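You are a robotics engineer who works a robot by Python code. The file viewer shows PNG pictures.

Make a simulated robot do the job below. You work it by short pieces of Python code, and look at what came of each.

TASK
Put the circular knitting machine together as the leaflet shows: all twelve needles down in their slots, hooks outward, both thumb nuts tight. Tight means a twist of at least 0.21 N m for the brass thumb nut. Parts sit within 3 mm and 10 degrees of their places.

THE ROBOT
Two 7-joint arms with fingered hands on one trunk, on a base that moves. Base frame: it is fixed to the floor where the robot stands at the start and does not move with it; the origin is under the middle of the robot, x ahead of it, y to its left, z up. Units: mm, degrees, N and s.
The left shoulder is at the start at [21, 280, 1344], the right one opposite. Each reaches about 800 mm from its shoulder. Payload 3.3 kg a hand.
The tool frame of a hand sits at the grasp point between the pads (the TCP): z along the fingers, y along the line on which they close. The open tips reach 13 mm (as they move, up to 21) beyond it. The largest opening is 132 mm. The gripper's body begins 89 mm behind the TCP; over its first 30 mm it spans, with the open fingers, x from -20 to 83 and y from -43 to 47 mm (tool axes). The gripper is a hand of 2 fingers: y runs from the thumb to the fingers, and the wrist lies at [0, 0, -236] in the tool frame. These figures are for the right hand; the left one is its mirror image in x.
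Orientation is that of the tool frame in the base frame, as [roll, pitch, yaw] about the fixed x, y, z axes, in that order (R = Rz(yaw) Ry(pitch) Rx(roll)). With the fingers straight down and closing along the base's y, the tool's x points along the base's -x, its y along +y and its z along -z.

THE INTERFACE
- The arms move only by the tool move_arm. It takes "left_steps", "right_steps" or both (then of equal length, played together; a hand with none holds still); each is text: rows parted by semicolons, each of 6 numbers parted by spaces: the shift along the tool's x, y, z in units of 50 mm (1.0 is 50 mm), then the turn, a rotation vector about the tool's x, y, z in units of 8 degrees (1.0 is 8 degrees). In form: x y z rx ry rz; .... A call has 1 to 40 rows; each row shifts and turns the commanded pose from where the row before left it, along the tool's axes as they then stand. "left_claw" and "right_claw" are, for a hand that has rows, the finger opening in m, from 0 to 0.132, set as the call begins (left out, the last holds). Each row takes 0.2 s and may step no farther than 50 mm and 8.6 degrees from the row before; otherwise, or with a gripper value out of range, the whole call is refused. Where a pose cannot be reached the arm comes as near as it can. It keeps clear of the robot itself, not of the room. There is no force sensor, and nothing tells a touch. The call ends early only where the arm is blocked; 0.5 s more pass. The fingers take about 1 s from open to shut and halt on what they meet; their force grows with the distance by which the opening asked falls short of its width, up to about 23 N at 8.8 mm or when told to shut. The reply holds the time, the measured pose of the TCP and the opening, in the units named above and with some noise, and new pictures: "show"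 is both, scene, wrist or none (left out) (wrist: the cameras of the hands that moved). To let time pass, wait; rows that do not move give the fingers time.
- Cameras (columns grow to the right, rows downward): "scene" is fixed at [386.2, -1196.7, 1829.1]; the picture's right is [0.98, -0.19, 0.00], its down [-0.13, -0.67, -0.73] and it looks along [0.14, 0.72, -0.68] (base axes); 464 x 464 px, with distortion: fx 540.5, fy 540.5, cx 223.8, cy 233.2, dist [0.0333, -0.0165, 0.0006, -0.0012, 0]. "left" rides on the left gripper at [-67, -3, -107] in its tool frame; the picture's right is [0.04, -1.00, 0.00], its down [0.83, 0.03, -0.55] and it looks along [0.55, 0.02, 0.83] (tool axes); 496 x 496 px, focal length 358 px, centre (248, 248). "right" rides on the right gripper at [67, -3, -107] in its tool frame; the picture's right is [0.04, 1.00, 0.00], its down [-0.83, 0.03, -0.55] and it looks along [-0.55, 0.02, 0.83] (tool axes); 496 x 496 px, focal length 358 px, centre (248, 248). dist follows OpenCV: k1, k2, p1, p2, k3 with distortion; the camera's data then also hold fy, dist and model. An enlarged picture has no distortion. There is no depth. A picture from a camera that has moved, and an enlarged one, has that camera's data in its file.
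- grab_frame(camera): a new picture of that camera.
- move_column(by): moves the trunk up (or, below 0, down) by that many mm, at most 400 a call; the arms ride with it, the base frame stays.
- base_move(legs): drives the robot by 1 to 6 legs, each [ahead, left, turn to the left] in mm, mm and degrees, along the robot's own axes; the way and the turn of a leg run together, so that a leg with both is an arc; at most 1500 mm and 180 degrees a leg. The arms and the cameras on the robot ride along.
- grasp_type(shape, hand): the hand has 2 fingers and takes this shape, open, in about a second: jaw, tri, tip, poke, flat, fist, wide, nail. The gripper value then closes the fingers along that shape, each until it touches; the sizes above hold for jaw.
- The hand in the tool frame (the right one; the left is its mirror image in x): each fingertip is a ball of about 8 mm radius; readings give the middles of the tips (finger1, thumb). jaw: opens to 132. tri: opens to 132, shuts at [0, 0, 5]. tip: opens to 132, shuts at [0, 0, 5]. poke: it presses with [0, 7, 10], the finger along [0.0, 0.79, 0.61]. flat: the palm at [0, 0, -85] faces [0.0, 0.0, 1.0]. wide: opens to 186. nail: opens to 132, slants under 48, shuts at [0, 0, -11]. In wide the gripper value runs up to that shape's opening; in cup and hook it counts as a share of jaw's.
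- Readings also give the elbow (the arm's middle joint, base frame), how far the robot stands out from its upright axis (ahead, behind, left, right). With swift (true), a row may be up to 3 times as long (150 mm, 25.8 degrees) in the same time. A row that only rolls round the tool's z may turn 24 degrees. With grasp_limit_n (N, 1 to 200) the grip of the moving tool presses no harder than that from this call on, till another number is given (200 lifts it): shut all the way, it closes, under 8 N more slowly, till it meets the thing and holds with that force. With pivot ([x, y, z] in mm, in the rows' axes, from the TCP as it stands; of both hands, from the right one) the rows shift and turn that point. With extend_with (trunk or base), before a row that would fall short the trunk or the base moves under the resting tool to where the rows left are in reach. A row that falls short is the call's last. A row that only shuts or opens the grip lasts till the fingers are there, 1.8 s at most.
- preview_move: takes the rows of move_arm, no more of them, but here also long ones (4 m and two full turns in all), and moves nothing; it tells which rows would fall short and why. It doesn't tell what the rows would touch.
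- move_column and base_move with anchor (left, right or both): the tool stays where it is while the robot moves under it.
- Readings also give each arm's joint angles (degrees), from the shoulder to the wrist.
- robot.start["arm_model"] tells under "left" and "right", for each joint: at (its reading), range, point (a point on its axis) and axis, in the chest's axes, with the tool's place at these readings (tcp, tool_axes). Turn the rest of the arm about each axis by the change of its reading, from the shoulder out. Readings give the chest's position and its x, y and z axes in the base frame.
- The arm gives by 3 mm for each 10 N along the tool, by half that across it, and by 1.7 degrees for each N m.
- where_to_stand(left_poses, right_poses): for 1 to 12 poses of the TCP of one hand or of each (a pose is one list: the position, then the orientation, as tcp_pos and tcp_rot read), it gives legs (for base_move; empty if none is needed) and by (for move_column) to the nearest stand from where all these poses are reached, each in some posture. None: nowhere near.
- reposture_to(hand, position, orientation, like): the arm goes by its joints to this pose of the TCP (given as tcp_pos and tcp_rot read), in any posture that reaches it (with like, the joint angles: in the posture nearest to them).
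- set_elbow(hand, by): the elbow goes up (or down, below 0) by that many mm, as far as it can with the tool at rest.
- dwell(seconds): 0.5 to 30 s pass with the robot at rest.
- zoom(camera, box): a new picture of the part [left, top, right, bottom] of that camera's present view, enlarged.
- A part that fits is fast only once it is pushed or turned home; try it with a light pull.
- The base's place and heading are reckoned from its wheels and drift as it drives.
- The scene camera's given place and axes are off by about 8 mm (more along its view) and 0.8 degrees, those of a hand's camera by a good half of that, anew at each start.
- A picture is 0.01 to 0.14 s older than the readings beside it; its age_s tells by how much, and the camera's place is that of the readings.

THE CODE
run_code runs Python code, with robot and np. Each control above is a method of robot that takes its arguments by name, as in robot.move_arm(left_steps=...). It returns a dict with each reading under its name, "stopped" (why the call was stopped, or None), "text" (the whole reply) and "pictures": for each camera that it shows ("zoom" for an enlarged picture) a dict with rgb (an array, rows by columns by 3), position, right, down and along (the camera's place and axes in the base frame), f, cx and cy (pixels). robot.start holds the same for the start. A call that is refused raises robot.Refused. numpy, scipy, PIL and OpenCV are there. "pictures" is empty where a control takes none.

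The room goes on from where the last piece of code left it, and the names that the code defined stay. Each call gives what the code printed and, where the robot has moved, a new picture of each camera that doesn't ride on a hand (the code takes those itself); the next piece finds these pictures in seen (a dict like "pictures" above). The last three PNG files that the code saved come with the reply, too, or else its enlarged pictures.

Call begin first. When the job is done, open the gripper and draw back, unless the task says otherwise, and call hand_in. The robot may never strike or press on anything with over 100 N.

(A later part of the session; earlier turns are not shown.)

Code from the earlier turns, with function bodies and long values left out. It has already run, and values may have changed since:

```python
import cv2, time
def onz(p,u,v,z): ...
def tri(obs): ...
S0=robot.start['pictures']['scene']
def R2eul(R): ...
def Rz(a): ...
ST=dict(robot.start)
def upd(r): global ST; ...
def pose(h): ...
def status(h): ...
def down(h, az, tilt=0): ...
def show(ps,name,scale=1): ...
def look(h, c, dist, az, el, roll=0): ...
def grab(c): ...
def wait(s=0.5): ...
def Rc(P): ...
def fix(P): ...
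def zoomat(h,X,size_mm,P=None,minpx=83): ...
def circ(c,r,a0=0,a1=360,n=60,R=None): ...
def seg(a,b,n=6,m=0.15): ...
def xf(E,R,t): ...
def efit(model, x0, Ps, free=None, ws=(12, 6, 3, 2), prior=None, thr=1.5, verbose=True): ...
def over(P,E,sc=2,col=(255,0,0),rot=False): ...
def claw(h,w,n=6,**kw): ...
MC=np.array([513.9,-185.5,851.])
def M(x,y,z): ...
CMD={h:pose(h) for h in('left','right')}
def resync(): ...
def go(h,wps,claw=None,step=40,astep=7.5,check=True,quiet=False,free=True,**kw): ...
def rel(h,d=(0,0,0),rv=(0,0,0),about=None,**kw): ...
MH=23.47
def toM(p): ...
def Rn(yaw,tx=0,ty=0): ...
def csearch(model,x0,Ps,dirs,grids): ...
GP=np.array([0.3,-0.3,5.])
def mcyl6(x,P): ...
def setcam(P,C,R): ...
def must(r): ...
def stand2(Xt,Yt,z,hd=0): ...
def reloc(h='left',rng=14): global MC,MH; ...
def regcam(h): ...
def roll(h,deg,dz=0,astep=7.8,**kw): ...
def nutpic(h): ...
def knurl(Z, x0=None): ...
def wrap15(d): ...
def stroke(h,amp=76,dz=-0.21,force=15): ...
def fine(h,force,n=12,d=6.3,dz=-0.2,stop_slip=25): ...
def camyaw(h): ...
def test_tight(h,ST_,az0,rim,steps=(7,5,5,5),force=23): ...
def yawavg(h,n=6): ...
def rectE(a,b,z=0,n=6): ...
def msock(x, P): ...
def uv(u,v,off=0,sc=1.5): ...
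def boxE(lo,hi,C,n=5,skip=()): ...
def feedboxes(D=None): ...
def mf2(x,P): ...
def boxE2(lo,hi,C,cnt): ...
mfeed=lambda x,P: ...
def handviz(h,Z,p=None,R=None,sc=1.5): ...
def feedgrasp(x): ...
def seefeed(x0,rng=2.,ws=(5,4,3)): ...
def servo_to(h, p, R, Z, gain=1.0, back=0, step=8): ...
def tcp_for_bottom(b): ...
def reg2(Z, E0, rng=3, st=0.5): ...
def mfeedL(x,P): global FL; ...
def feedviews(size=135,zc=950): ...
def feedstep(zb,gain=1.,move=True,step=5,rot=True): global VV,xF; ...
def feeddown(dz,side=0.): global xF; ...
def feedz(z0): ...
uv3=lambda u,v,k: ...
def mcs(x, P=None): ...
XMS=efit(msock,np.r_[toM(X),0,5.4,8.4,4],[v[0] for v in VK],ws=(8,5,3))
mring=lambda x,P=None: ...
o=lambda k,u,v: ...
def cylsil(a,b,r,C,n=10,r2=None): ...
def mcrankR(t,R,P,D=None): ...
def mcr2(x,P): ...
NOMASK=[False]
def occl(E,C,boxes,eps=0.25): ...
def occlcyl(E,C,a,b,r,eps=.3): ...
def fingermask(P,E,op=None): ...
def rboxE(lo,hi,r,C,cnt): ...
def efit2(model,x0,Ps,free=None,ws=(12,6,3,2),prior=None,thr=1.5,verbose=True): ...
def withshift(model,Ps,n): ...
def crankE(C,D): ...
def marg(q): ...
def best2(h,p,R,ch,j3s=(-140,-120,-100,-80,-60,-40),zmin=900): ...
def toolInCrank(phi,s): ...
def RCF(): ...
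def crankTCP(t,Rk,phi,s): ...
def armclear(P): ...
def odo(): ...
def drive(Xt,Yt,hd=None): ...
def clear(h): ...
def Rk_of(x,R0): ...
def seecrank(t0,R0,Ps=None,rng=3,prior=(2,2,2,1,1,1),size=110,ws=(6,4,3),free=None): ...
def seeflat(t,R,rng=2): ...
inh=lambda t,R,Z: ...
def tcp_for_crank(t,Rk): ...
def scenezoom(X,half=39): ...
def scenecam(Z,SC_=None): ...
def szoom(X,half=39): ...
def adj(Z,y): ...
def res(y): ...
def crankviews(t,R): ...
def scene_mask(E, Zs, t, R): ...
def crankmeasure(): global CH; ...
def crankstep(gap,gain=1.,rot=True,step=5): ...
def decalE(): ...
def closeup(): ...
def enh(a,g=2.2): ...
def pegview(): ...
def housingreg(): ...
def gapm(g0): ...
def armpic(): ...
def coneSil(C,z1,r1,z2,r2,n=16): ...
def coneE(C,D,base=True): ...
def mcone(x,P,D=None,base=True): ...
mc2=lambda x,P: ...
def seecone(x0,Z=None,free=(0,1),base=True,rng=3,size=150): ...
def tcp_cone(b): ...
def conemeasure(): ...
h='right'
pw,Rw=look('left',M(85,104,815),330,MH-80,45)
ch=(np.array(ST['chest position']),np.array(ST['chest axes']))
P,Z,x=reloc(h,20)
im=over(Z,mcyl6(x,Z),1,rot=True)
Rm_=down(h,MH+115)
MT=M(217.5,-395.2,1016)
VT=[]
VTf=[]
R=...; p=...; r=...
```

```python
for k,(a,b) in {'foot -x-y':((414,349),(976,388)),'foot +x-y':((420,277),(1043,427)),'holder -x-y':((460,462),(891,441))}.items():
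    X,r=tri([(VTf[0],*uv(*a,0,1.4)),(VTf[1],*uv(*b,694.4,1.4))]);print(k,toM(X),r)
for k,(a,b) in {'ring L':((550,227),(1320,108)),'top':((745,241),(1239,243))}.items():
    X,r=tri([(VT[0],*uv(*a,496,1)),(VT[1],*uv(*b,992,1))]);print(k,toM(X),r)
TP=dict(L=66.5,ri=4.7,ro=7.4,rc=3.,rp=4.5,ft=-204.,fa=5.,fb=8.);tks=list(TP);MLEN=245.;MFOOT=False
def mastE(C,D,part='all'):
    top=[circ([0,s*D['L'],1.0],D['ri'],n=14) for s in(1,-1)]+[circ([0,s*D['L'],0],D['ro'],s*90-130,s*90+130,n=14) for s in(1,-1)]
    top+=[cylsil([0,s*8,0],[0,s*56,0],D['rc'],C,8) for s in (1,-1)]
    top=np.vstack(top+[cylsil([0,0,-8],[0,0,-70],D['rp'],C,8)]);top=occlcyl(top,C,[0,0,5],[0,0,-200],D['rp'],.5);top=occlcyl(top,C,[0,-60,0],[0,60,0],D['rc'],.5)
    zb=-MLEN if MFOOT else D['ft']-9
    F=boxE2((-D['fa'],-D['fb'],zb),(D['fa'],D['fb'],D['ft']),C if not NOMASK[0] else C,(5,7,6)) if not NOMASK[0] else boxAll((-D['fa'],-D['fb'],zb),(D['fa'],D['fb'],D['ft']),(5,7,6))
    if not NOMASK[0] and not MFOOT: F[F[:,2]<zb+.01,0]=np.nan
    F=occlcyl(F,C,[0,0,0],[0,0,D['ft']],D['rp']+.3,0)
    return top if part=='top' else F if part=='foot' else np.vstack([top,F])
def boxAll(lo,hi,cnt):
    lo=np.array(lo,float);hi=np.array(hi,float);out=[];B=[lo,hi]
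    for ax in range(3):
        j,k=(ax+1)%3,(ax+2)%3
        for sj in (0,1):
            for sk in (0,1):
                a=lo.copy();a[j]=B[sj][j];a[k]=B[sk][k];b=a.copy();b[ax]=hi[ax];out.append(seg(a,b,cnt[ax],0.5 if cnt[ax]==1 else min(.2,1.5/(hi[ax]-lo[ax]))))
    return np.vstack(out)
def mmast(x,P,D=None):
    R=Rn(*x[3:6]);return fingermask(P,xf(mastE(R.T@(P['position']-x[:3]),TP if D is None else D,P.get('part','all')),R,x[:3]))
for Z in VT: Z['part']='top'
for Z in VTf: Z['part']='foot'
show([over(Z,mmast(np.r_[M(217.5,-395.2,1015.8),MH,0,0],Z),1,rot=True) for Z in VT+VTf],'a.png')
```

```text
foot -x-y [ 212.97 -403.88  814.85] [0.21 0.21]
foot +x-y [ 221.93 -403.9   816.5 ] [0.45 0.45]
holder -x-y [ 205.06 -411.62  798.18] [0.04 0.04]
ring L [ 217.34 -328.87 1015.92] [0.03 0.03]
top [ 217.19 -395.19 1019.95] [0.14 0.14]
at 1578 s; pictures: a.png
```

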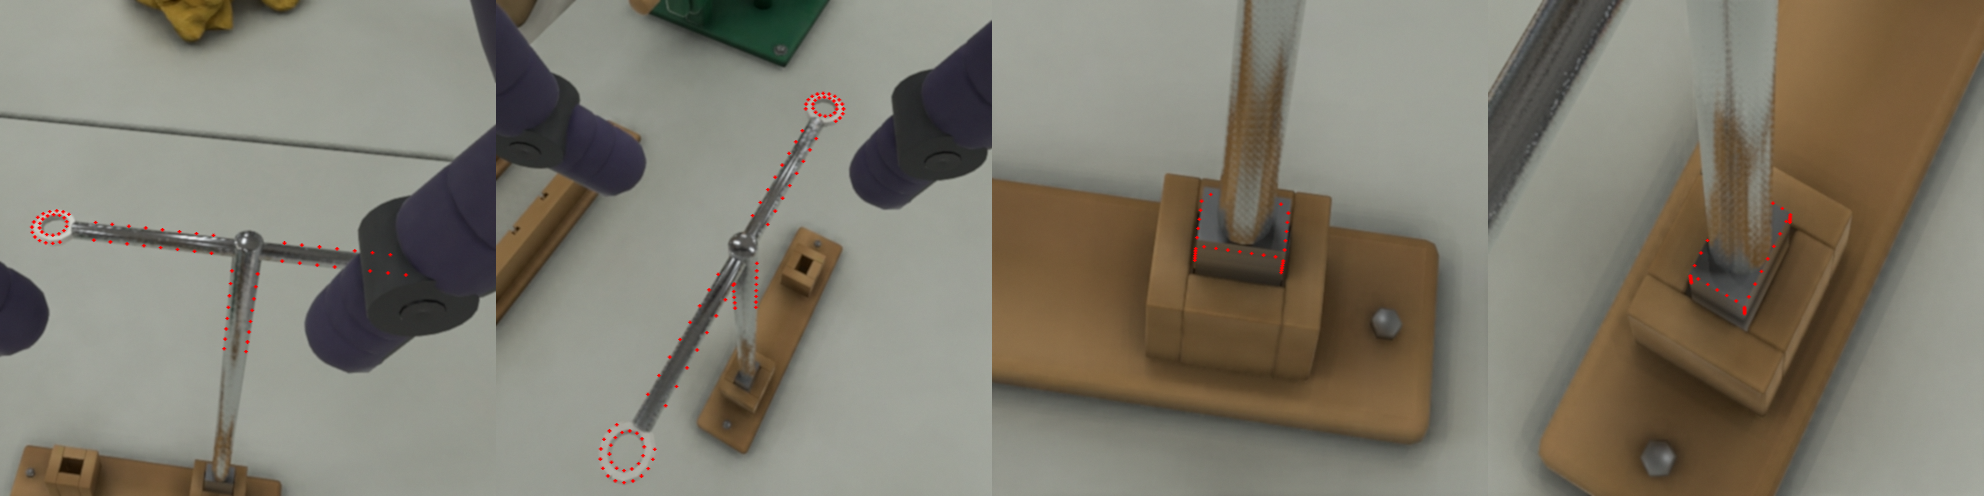

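```python
m2=lambda x,P:mmast(x[:6],P,dict(zip(tks,x[6:])))
x=efit2(m2,np.r_[M(217.4,-395.3,1015.8),MH,0,0,[TP[k] for k in tks]],VT+VTf,ws=(5,4,3),prior=[3,3,1,2,2,2,1,1,1,1,1,3,.05,.05])
TP=dict(zip(tks,x[6:]));XMT=x[:6].copy();print(toM(x[:3]),x[3]-MH,x[4:6],{k:round(v,2) for k,v in TP.items()})
GM=np.array([0,0,-14.])
def seemast(x0,rng=2,free=(0,1,3)):
    Z=zoomat(h,x0[:3],150);Z['part']='top'
    x=csearch(mmast,x0,[Z],np.eye(6)[:2],[np.arange(-rng,rng+.1,.5)]*2);x=efit2(mmast,x,[Z],free=list(free),ws=(4,3),verbose=False);return x,Z
pm_=lambda x:x[:3]+GM-Rm_@GP
claw(h,34,4)
x,Z=seemast(XMT);servo_to(h,pm_(x),Rm_,Z,back=32,step=10)
x,Z=seemast(x);print(toM(x[:3]),efit.inl);im=over(Z,mmast(x,Z),1.4,rot=True)
servo_to(h,pm_(x),Rm_,Z,step=5)
x,Z=seemast(x);print(toM(x[:3]),efit.inl,'err',pm_(x)-Z['tp'],status(h))
Zs=szoom(M(217,-395,1020),39)
show([im,over(Z,mmast(x,Z),1.4,rot=True),cv2.resize(Zs['rgb'],None,fx=1.4,fy=1.4)],'a.png')
```

```text
fit [ 869.3  -475.28 1015.45   22.44    0.     -0.02   66.43    4.93    7.12    2.72    4.92 -202.67    4.98    8.13] med 0.41 inl 0.76
[ 217.44 -395.39 1015.45] -0.2743053784291227 [ 0.   -0.02] {'L': np.float64(66.43), 'ri': np.float64(4.93), 'ro': np.float64(7.12), 'rc': np.float64(2.72), 'rp': np.float64(4.92), 'ft': np.float64(-202.67), 'fa': np.float64(4.98), 'fb': np.float64(8.13)}
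  servo [ -0.68   0.43 -36.98] [-0.14  0.09  0.02]
[ 217.24 -395.4  1015.45] 0.6470588235294118
  servo [ -0.19  -0.42 -31.55] [-0.04 -0.01 -0.02]
[ 217.71 -394.5  1015.45] 0.6078431372549019 err [ 0.71 -0.11  0.09] right t=1583.9 pos=[868.0, -475.3, 1006.3] rot=[-179.9, 0.0, -42.3] open=35.7 j=[99.4, 47.5, -125.3, 71.4, -64.4, 14.6, -69.6] stop=None
at 1584 s; pictures: scene
```

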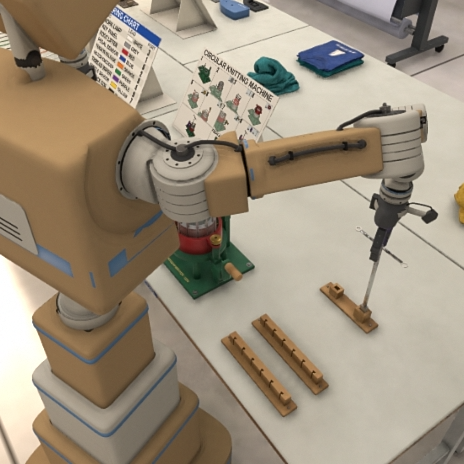

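View /workdir/runs/start0/a.png

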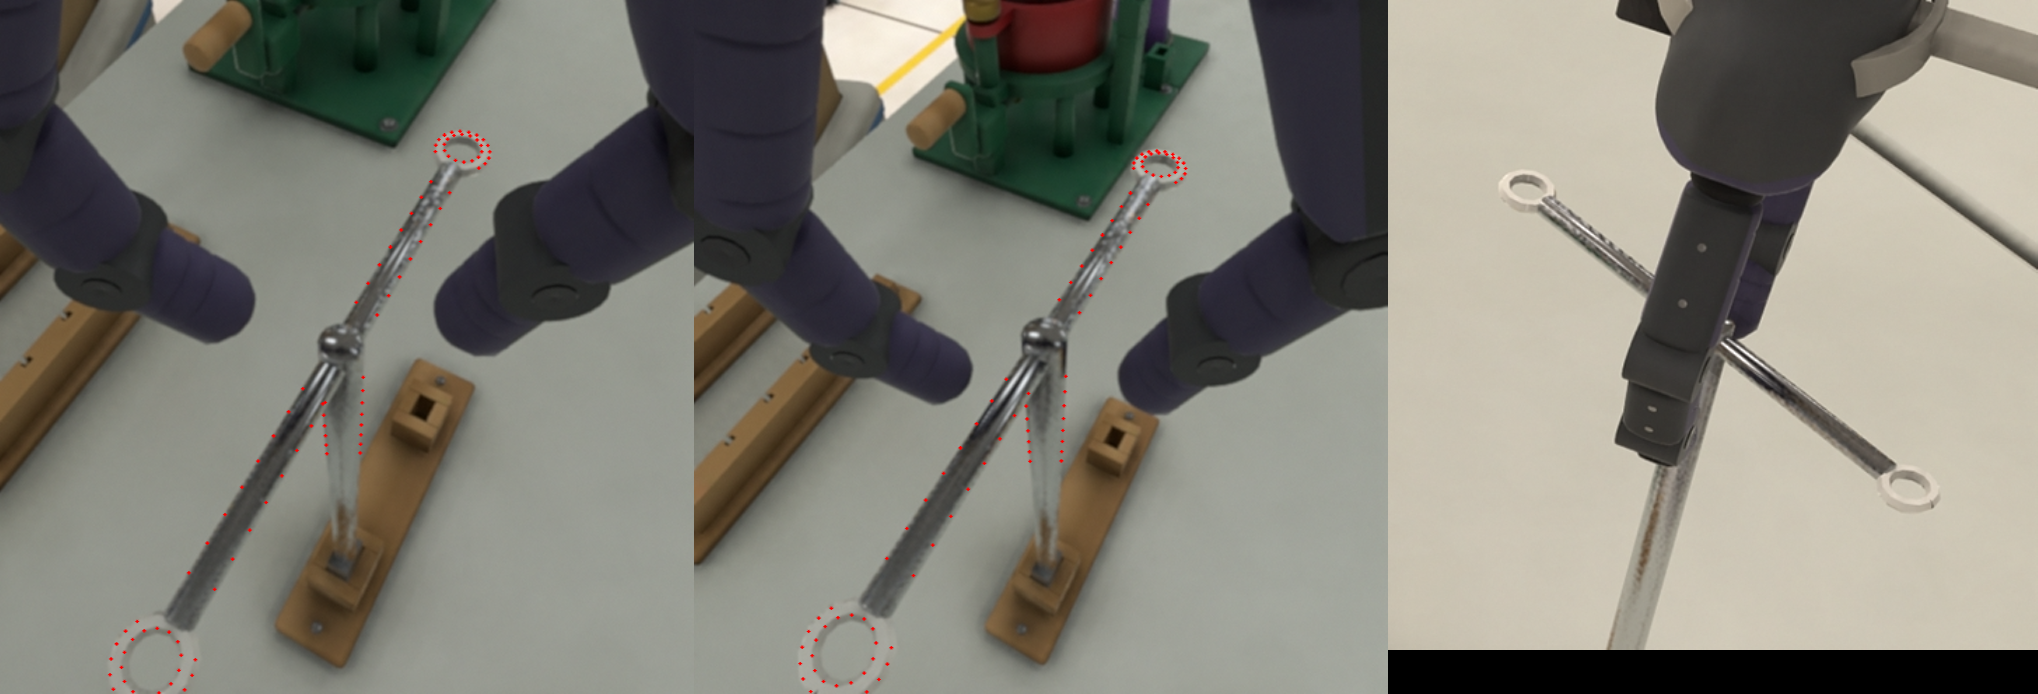

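```python
TP['rp']=4.45
servo_to(h,pm_(x),Rm_,Z,gain=.8,step=5)
x,Z=seemast(x);print(toM(x[:3]),efit.inl,'err',Rm_.T@(pm_(x)-Z['tp']))
claw(h,14,4,grasp_limit_n=23);claw(h,0,6);wait()
x,Z=seemast(x);print(toM(x[:3]),x[3]-MH,efit.inl,'in hand',Z['tR'].T@(x[:3]-Z['tp']),ST['right_opening']);im=over(Z,mmast(x,Z),1.4,rot=True)
must(rel(h,[0,0,8],step=2.5,quiet=True));wait()
x1=x.copy();x1[2]+=8;x1,Z=seemast(x1,free=(0,1,2,3));print(toM(x1[:3]),x1[3]-MH,efit.inl,'in hand',Z['tR'].T@(x1[:3]-Z['tp']),ST['right_opening'],'lag',pose(h)[0]-CMD[h][0])
Zs=szoom(M(217,-395,810),39)
show([im,over(Z,mmast(x1,Z),1.4,rot=True),cv2.resize(Zs['rgb'],None,fx=1.4,fy=1.4)],'m1.png')
```

```text
servo [ 0.61 -0.37  0.09] [-0.08  0.07  0.02]
[ 218.06 -395.15 1015.45] 0.47572815533980584 err [ 0.17 -0.34 -0.39]
[ 215.53 -395.47 1015.45] -0.007623051623252053 0.23469387755102042 in hand [-1.34  1.67 -8.23] 5.6
[ 213.  -394.2 1023.2] 0.20387270812991787 0.23 in hand [-2.51  3.29 -7.3 ] 5.6 lag [-1.1  -0.43  1.41]
at 1591 s; pictures: scene
```

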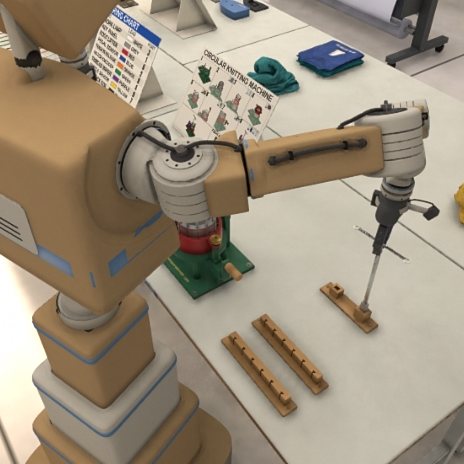

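View /workdir/runs/start0/m1.png

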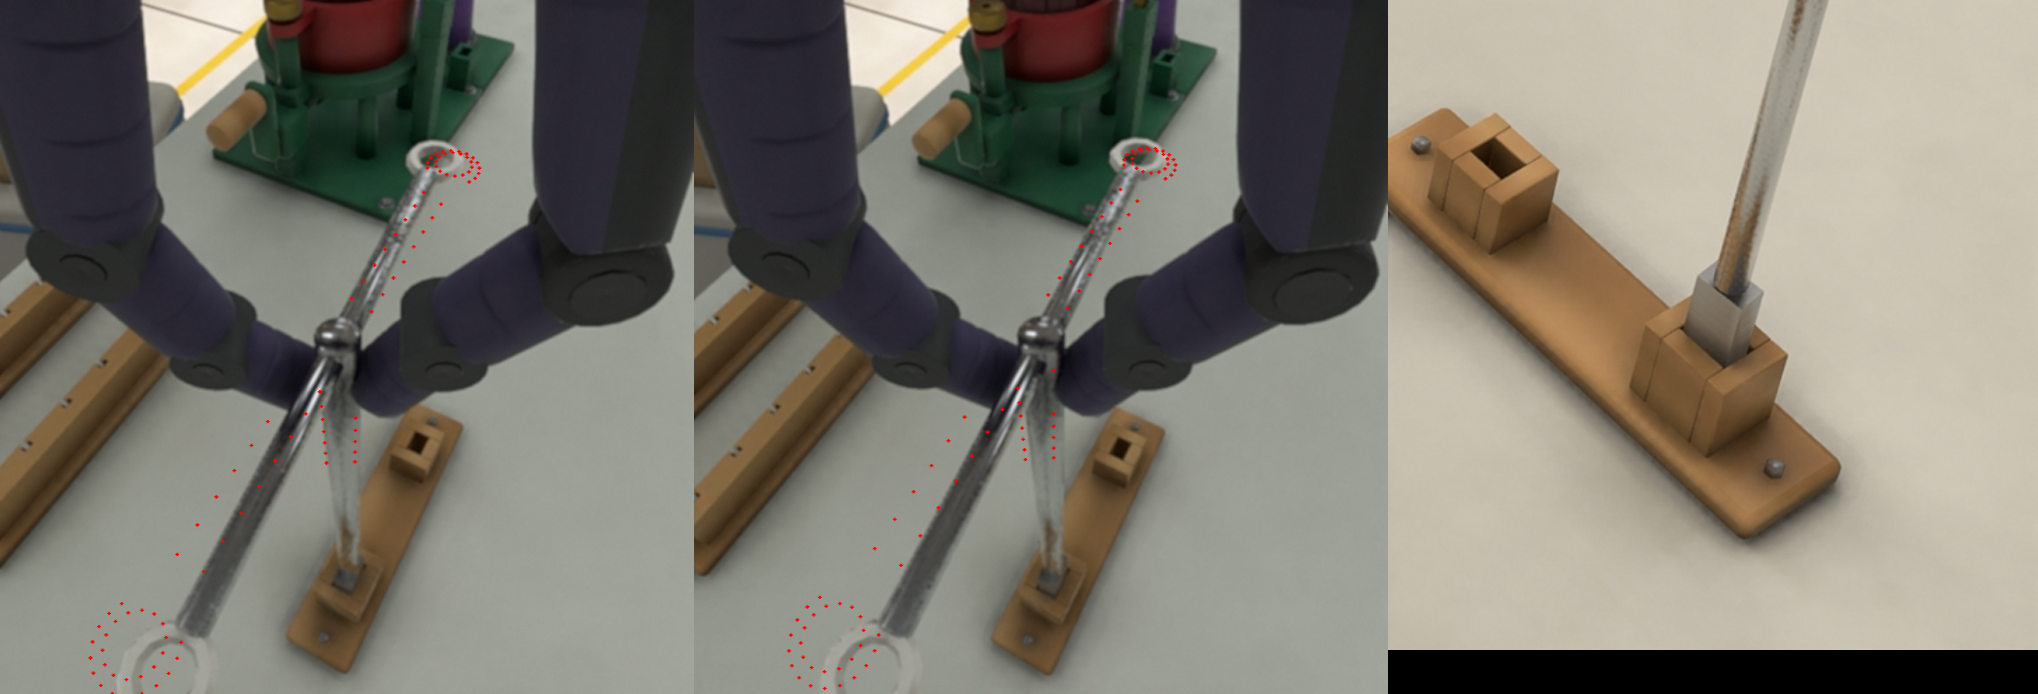

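```python
def seemast(x0,rng=1.5,free=(0,1,2,3),yr=3):
    Z=zoomat(h,x0[:3],160);Z['part']='top'
    x=csearch(mmast,x0,[Z],np.eye(6)[[0,1,3]],[np.arange(-rng,rng+.1,.5)]*2+[np.arange(-yr,yr+.1,.75)]);x=efit2(mmast,x,[Z],free=list(free),ws=(4,3),prior=[2,2,.7,3,1,1],verbose=False);return x,Z
F=fix(grab(h));x1=np.r_[F['tp']+F['tR']@[0.3,-0.3,-9],MH+5,0,0]
x1,Z=seemast(x1);print(toM(x1[:3]),x1[3]-MH,efit.inl,'in hand',Z['tR'].T@(x1[:3]-Z['tp']))
Zp=nutpic(h)
show([over(Z,mmast(x1,Z),1.2,rot=True),cv2.resize(Zp['rgb'][::-1,::-1],None,fx=1.2,fy=1.2)],'m2.png')
```

```text
[ 216.22 -395.72 1025.88] 5.296005924246359 0.5154639175257731 in hand [ 0.22  1.01 -9.98]
at 1591 s; pictures: m2.png
```

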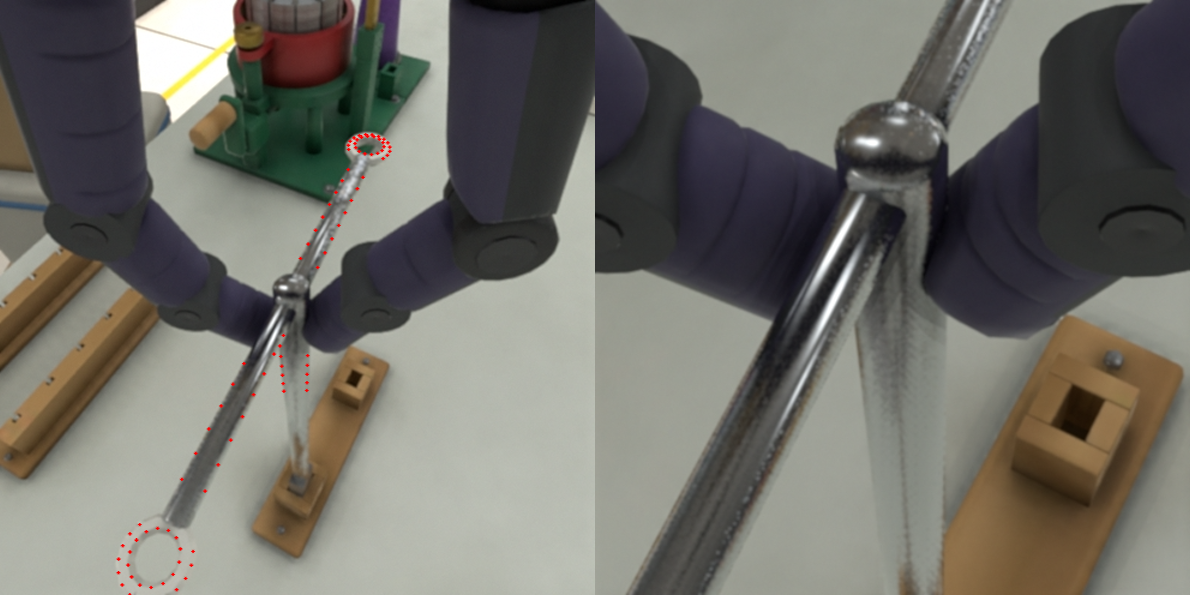

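```python
roll(h,-4.5,astep=2.5);must(rel(h,[0,0,12],step=4,quiet=True));wait()
x1[2]+=12;x1[3]-=4.5;x1,Z=seemast(x1,yr=4.5);print(toM(x1[:3]),x1[3]-MH,efit.inl,'in hand',Z['tR'].T@(x1[:3]-Z['tp']))
must(rel(h,[0,0,26],step=5,quiet=True));wait(1)
x1[2]+=26;x1,Z=seemast(x1,yr=4.5);print(toM(x1[:3]),x1[3]-MH,efit.inl,'in hand',Z['tR'].T@(x1[:3]-Z['tp']),status(h))
Zs=szoom(M(217,-395,825),39);Zf=zoomat(h,M(217,-395,825),60);MFOOT=True;Zs['part']='foot';Zf['part']='foot'
show([over(Zs,mmast(x1,Zs),1.3),over(Zf,mmast(x1,Zf),1.2,rot=True),over(Z,mmast(x1,Z),1.2,rot=True)],'m3.png')
```

```text
[ 215.47 -396.17 1037.66] 0.9873197385588028 0.6597938144329897 in hand [ 0.28  1.14 -9.68]
[ 216.57 -395.79 1063.03] 1.0978186111085222 0.6288659793814433 in hand [  0.3    0.88 -10.02] right t=1596.0 pos=[868.7, -475.1, 1052.9] rot=[-179.8, -0.2, -46.8] open=5.9 j=[105.7, 48.9, -123.4, 74.0, -71.8, 15.3, -65.7] stop=None
at 1596 s; pictures: scene, m3.png
```

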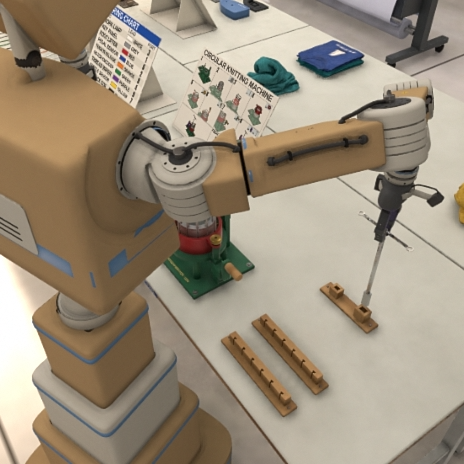

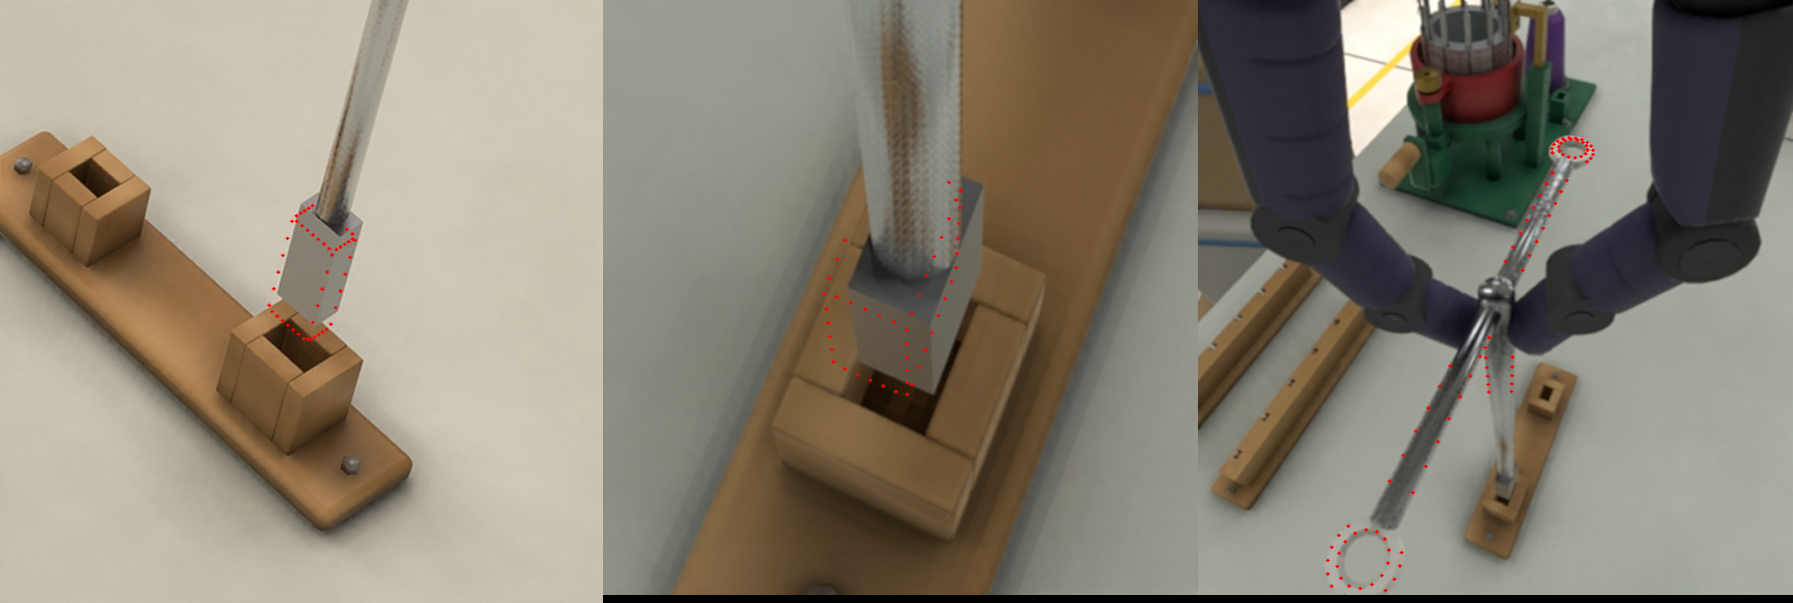

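```python
for k,(u,v) in {'leaflet front right':(237,183),'leaflet front left':(173,128),'leaflet back right':(283,166)}.items(): print(k,toM(onz(scenecam(S0),u,v,761)))
MIN=(Z['tR'].T@(x1[:3]-Z['tp']),Z['tR'].T@Rn(x1[3]))
azh=R2eul(CMD[h][1])[2]+180-MH-(x1[3]-MH);print('hand azimuth for a square mast',azh)
p0,a0=odo();relv=Rz(-6)@np.array([170+335,104-200,0]);tgt=np.r_[p0,0]+Rz(a0)@relv;print(tgt)
must(go(h,[(M(205,-380,1075),None,8),(M(tgt[0],tgt[1],1075),down(h,MH+azh+a0-6),14)],astep=3))
r=upd(robot.base_move(legs=[[0,0,float(6-a0)]]));resync();print(r['stopped'],odo(),toM(pose(h)[0]))
r=drive(-335,200);print(toM(pose(h)[0]),toM(pose('left')[0]),ST['right_opening'])
ch=(np.array(ST['chest position']),np.array(ST['chest axes']))
```

```text
leaflet front right [291.21 224.3  761.  ]
leaflet front left [289.19 622.   761.  ]
leaflet back right [472.18 213.57 761.  ]
hand azimuth for a square mast 109.42829383825699
[168.36 -78.77   0.  ]
right t=1602.9 pos=[701.3, -201.7, 1075.5] rot=[-179.7, 0.1, -33.6] open=6.0 j=[101.8, 0.4, -119.2, 53.6, -72.4, 26.2, -49.1] stop=None err [-0.48  0.46  0.5 ] [ 0.31 -0.08  0.17]
None (array([-348.18, -106.51]), np.float64(5.987163729858555)) [ 159.28 -206.72 1077.1 ]
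drive None (array([-332.92,  200.61]), np.float64(5.287163729858555)) [549.0, 296.0, 506.0, 344.0]
[ 174.23   94.46 1076.9 ] [ -59.2  454.4 1145.1] 6.0
at 1608 s; pictures: scene
```

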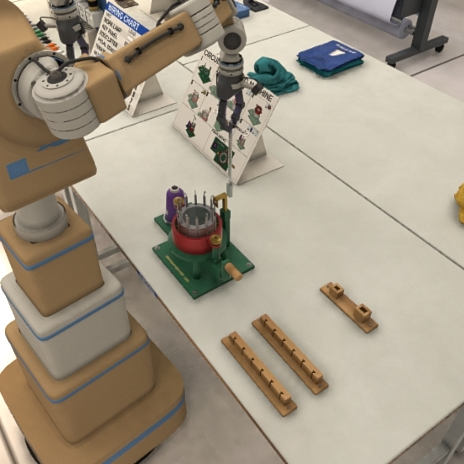

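```python
p,R=look('left',M(0,20,925),320,MH-70,42);print(toM(p),best2('left',p,R,ch)[0])
must(go('left',[(p,R)],claw=100));wait()
P,Z,x=reloc('left',18);print(MC,MH,odo());im=over(Z,mcyl6(x,Z),1,rot=True)
pw,Rw=look('left',M(88,104,825),330,MH-86,43);print(toM(pw),best2('left',pw,Rw,ch)[0])
must(go('left',[(M(30,250,1020),Rw),(pw,Rw,20)],claw=70));wait()
P=grab('left');Zl=zoomat('left',M(85,104,815),70,P);Zl2,a,i=reg2(Zl,msock(XMS,None),4);print(a,i)
show([im,P['rgb'][::-1,::-1],over(Zl2,msock(XMS,None),1,rot=True)],'m4.png')
```

```text
[ -46.21  158.88 1052.01] -3.308838080145497
left t=1610.7 pos=[411.9, -66.9, 1050.1] rot=[180.0, -14.5, -47.4] open=99.0 j=[98.2, -11.4, -103.9, 100.2, -61.8, -3.7, 36.2] stop=None err [-0.19 -1.11 -1.91] [-0.    0.   -0.11]
fit [ 514.74 -197.39  927.13   22.11    0.      0.  ] med 0.20 inl 0.73
shift [-1.32 -2.88  1.13 -0.6   0.    0.  ]
[ 515.17 -197.9   851.  ] 22.114022065068536 (array([-332.84,  199.8 ]), np.float64(5.885977934931464))
[ 81.73 255.32 961.36] 5.258034993325959
left t=1613.8 pos=[493.7, 71.1, 960.5] rot=[179.9, -13.7, -64.1] open=69.1 j=[88.5, -3.0, -119.9, 68.0, -48.1, 13.1, -15.8] stop=None err [-1.08  1.7  -0.86] [-0.22 -0.   -0.24]
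[-0.01 -0.95] 0.6041666666666666
at 1614 s; pictures: scene, m4.png
```

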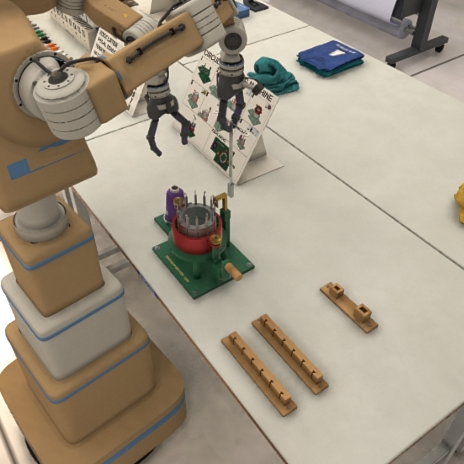

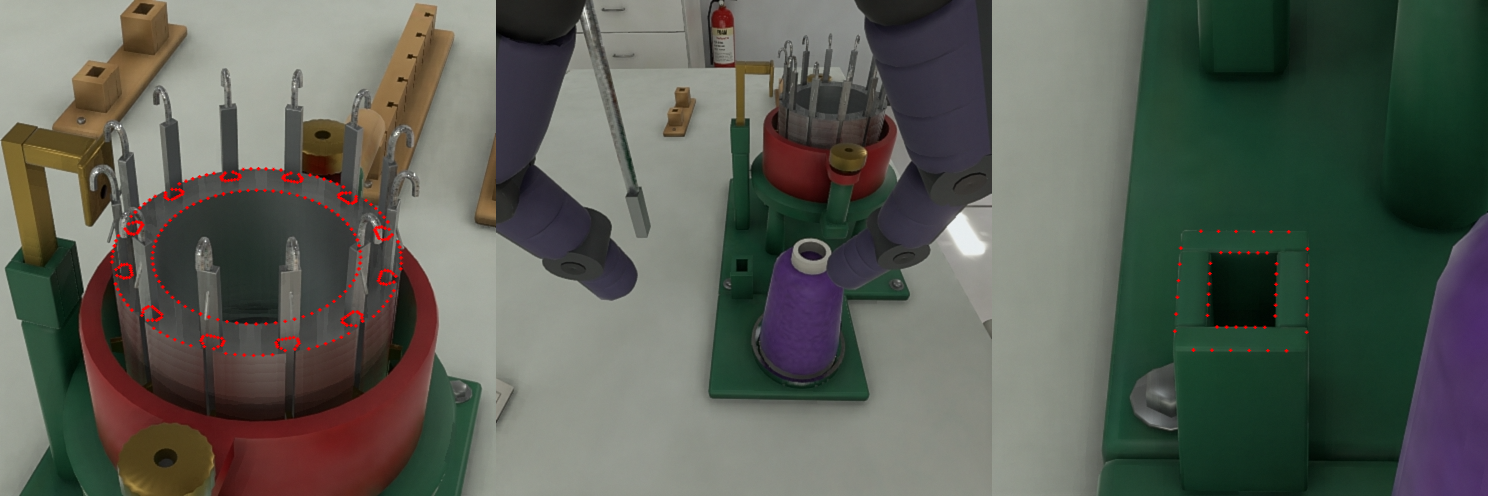

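```python
MSK=M(*XMS[:3]);EMS=msock(XMS,None)
Rk=down(h,MH+azh)
must(go(h,[(M(100,104,1072),Rk,10),(M(83,104,1067),Rk,5)],astep=2));wait(1)
def mastviews(zc):
    Zl=zoomat('left',M(85,104,zc),95);Zl,a,i=reg2(Zl,EMS,2.5);Zl['part']='foot'
    P=grab(h);Zr=zoomat(h,M(85,104,zc-8),55,P);Zr,b,j=reg2(Zr,EMS[[k for k in range(48) if (k%24)<12]],2.5);Zr['part']='foot'
    Zt=zoomat(h,fix(P)['tp']+[0,0,10],160,P);Zt=setcam(Zt,Zr['position'],Rc(Zt));Zt['part']='top';Zt['tp']=Zr['tp']
    print(' reg',a,'%.2f'%i,b,'%.2f'%j);return [Zl,Zr,Zt]
VV=mastviews(835);Zt=VV[2]
xm=np.r_[Zt['tp']+Zt['tR']@MIN[0],MH,0,0];xm=efit2(mmast,xm,[Zt],free=[0,1,3],ws=(6,4,3));print(toM(xm[:3]))
show([over(Z,np.vstack([mmast(xm,Z),EMS]),1.25,rot=True) for Z in VV],'m5.png')
```

```text
right t=1617.5 pos=[550.8, -67.8, 1065.1] rot=[180.0, -0.1, -48.6] open=6.0 j=[104.4, 10.0, -112.4, 90.3, -70.2, 13.8, -23.6] stop=None err [-2.12  2.51 -1.9 ] [-0.07 -0.07 -0.14]
 reg [ 0.03 -0.92] 0.79 [-2.3  1.1] 0.75
fit [ 550.26  -70.86 1074.96   23.22    0.      0.  ] med 0.77 inl 0.45
[  80.33  104.49 1074.96]
at 1619 s; pictures: scene, m5.png
```

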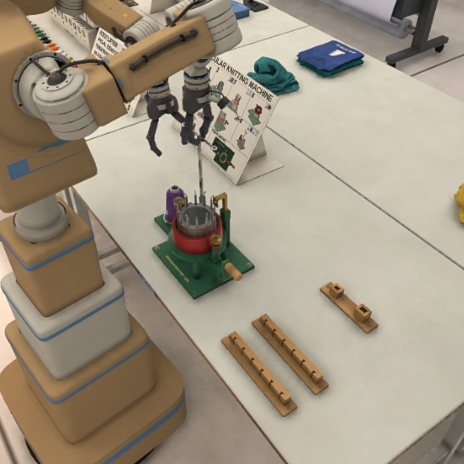

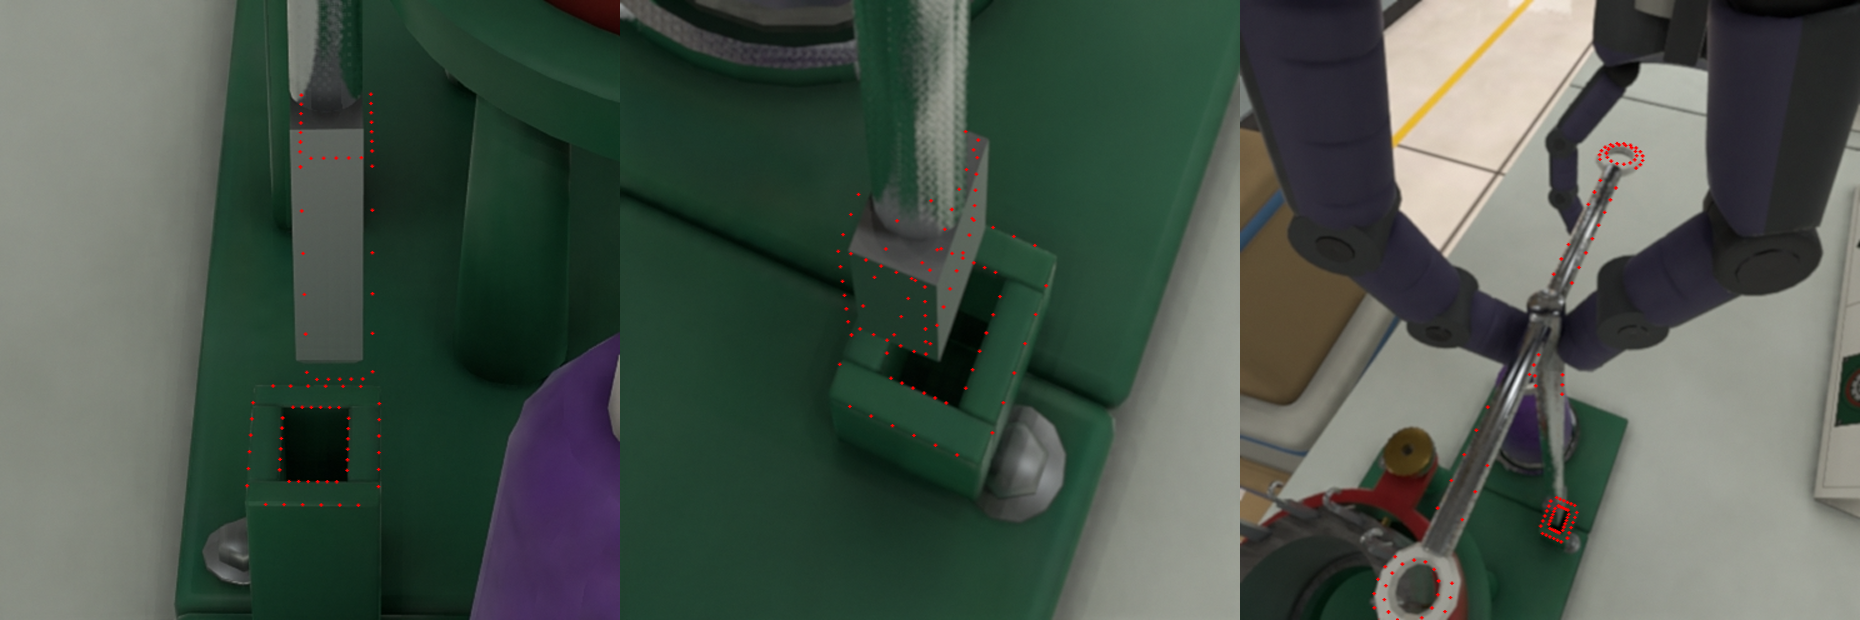

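```python
FOOTL=45.;TILT=np.zeros(2);FOOTIN=False
def mfoot(x,P):
    # x: bottom centre, yaw, length
    R=Rn(x[3],*TILT);C=R.T@(P['position']-x[:3]);lo,hi=(-5,-8,0),(5,8,x[4])
    E=boxAll(lo,hi,(6,8,8)) if NOMASK[0] else boxE2(lo,hi,C,(6,8,8))
    E=occlcyl(E,C,[0,0,x[4]],[0,0,250],5.2,0);E=xf(E,R,x[:3])
    if FOOTIN and not NOMASK[0]: E[E[:,2]<MSK[2]+4,0]=np.nan
    return E
xft=np.r_[M(82,102,832),MH+1,45]
xft=csearch(mfoot,xft,VV[:2],np.c_[Rz(MH).T,np.zeros((3,2))],[np.arange(-1.5,1.6,.5),np.arange(-3,3.1,.75),np.arange(-3,4.1,1)])
xft=efit2(mfoot,xft,VV[:2],ws=(8,5,3));print(Rz(-MH)@(xft[:3]-MSK),xft[3]-MH,xft[4])
show([over(Z,np.vstack([mfoot(xft,Z),EMS]),1.5,rot=True) for Z in VV[:2]],'m6.png')
```

```text
fit [551.94 -70.86 832.64  23.81  44.02] med 0.58 inl 0.77
[-2.79 -0.43 25.15] 1.694639466636378 44.023957024438076
at 1619 s; pictures: m6.png
```

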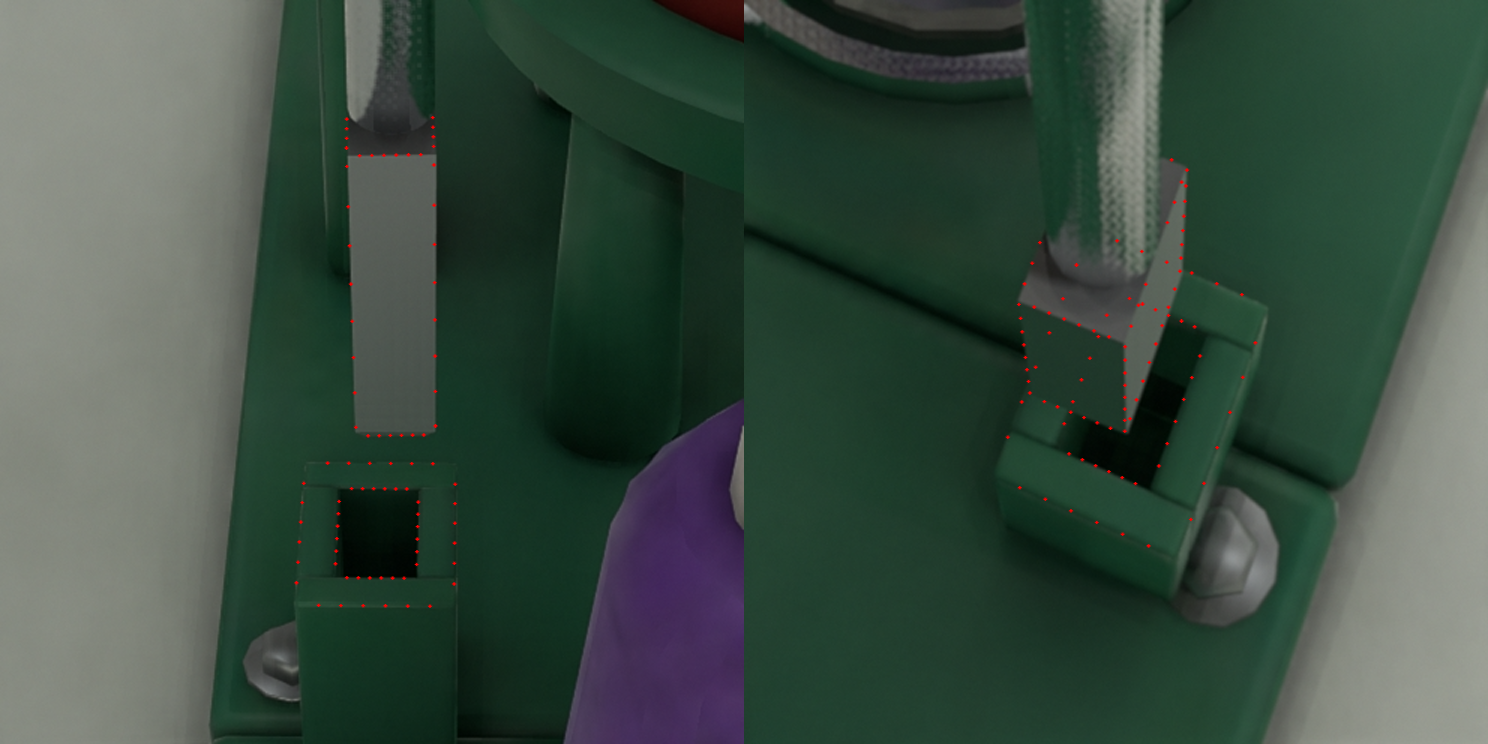

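```python
EMSl=EMS[[k for k in range(48) if k>=24 or 12<=k<18]];EMSr=EMS[[k for k in range(48) if (k%24)<12]]
def footmeasure(rng=1.5):
    global xft
    zc=max(xft[2],MSK[2])+12
    Zl=zoomat('left',M(85,104,zc),85);Zl,a,i=reg2(Zl,EMSl,2.5)
    P=grab(h);Zr=zoomat(h,M(85,104,zc-4),55,P);Zr,b,j=reg2(Zr,EMSr,3.5);V=[Zl,Zr]
    x=csearch(mfoot,xft,V,np.c_[Rz(MH).T,np.zeros((3,2))],[np.arange(-rng,rng+.1,.5)]*2+[np.arange(-1.5,1.6,.75)])
    x=efit2(mfoot,x,V,free=[0,1,2,3],ws=(6,4,3),verbose=False);xft=x;e=x[:3]-MSK;F=fix(P);top=F['tp']+F['tR']@MIN[0]
    print(' foot-socket',Rz(-MH)@e,'yaw %.2f'%(x[3]-MH),'top-socket',(Rz(-MH)@(top-MSK))[:2],'len %.1f'%(top[2]-x[2]),'reg',a,b,'inl %.2f %.2f %.2f'%(i,j,efit.inl),'lag',pose(h)[0]-CMD[h][0])
    return e,[over(Z,np.vstack([mfoot(x,Z),EMS]),1.5,rot=True) for Z in V]
def footmove(e,zb,gain=1.,step=4,yaw=True):
    d=np.r_[-e[:2]*gain,zb-e[2]];dy=-(xft[3]-MH+0.1)*yaw;dy*=abs(dy)>0.6;p,R=CMD[h]
    must(rel(h,d,[0,0,dy*.8],p+R@GP,step=step,astep=1.5,quiet=True));wait();xft[:3]+=d;xft[3]+=dy*.8
e=xft[:3]-MSK
footmove(e,10,.9);e,ims=footmeasure(2)
footmove(e,3.5,.7,step=2);e,ims=footmeasure()
show(ims,'m7.png')
```

```text
foot-socket [-1.71  0.91 10.09] yaw 1.21 top-socket [-1.43  2.87] len 244.6 reg [ 0.17 -1.08] [-1.11  2.05] inl 0.43 0.96 0.64 lag [-2.67  0.44  1.02]
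 foot-socket [ 0.58 -0.25  3.69] yaw -0.78 top-socket [0.9  1.77] len 243.9 reg [-0.19 -0.96] [-2.07  1.04] inl 0.63 0.92 0.74 lag [-1.32  1.08 -0.39]
at 1622 s; pictures: scene, m7.png
```

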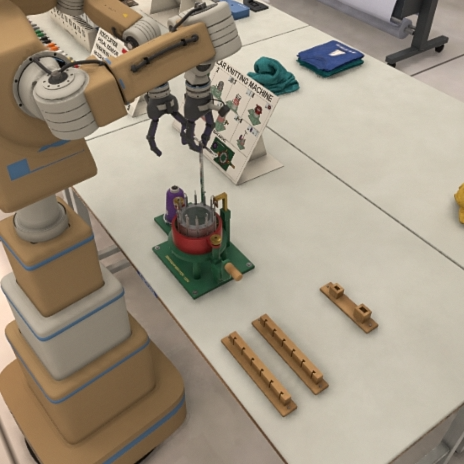

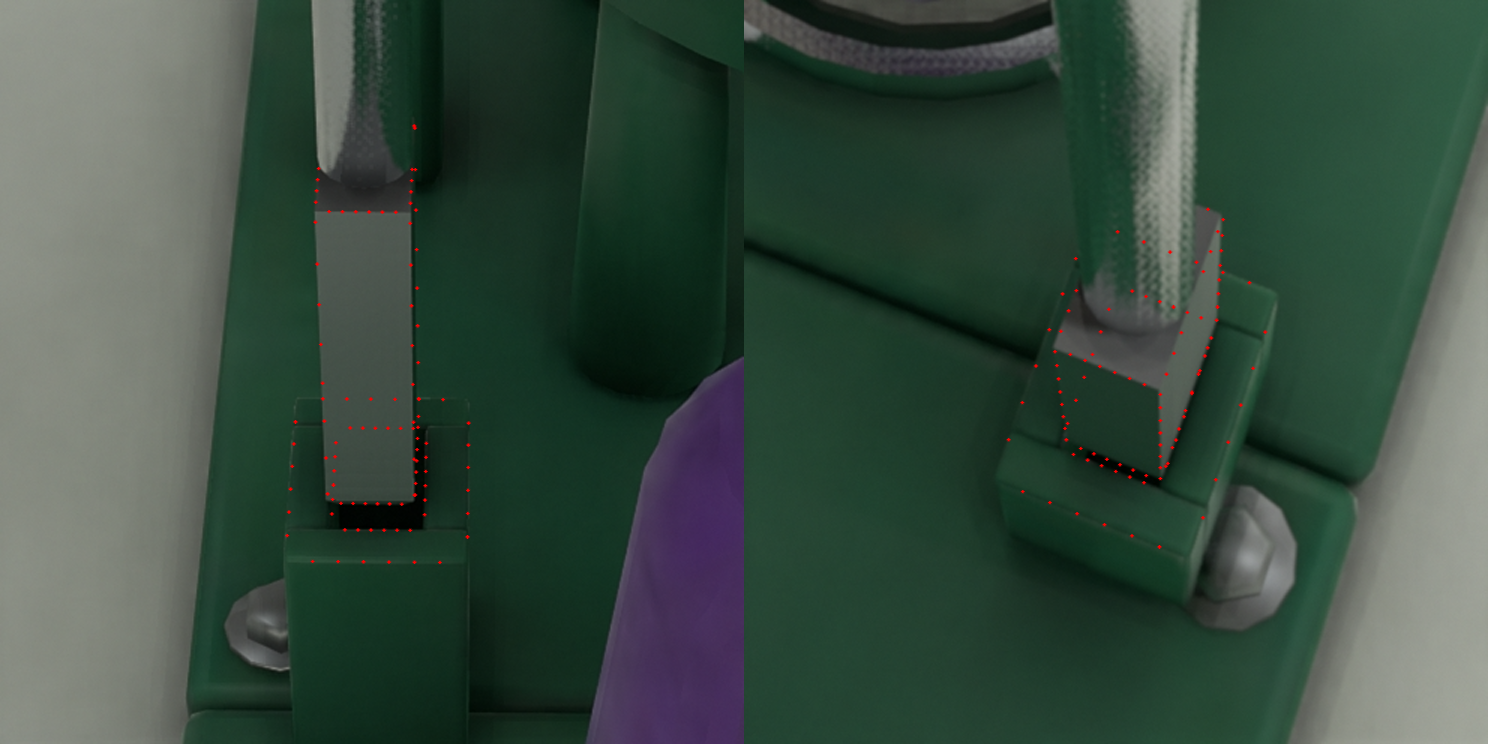

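```python
e[:2]=(Rz(MH)@[0.75,-0.25,0])[:2]
footmove(e,2.5,.6,step=2,yaw=False);e,ims=footmeasure(1)
for k in range(3):
    if np.abs((Rz(-MH)@e)[:2]).max()<0.35: break
    footmove(e,2.,.6,step=2,yaw=False);e,ims=footmeasure(1)
show(ims,'m8.png')
```

```text
foot-socket [0.15 0.51 3.07] yaw -0.71 top-socket [-0.1  1.8] len 243.5 reg [-0.14 -0.92] [-1.5   0.31] inl 0.57 0.50 0.69 lag [-1.54  0.91  0.81]
 foot-socket [-0.91  0.21  1.33] yaw -2.29 top-socket [-0.02  1.03] len 243.8 reg [-0.15 -0.94] [-1.89  0.11] inl 0.63 0.71 0.59 lag [-1.78  0.52  0.38]
 foot-socket [0.4  0.31 2.55] yaw -0.67 top-socket [1.61 1.82] len 244.7 reg [-0.18 -1.02] [-2.34  0.58] inl 0.77 0.92 0.86 lag [-0.33  1.73  1.8 ]
 foot-socket [0.68 0.68 2.77] yaw -2.58 top-socket [1.63 1.87] len 244.5 reg [-0.18 -0.97] [-2.73 -0.13] inl 0.63 0.71 0.52 lag [-0.18  2.09  2.35]
at 1626 s; pictures: scene, m8.png
```

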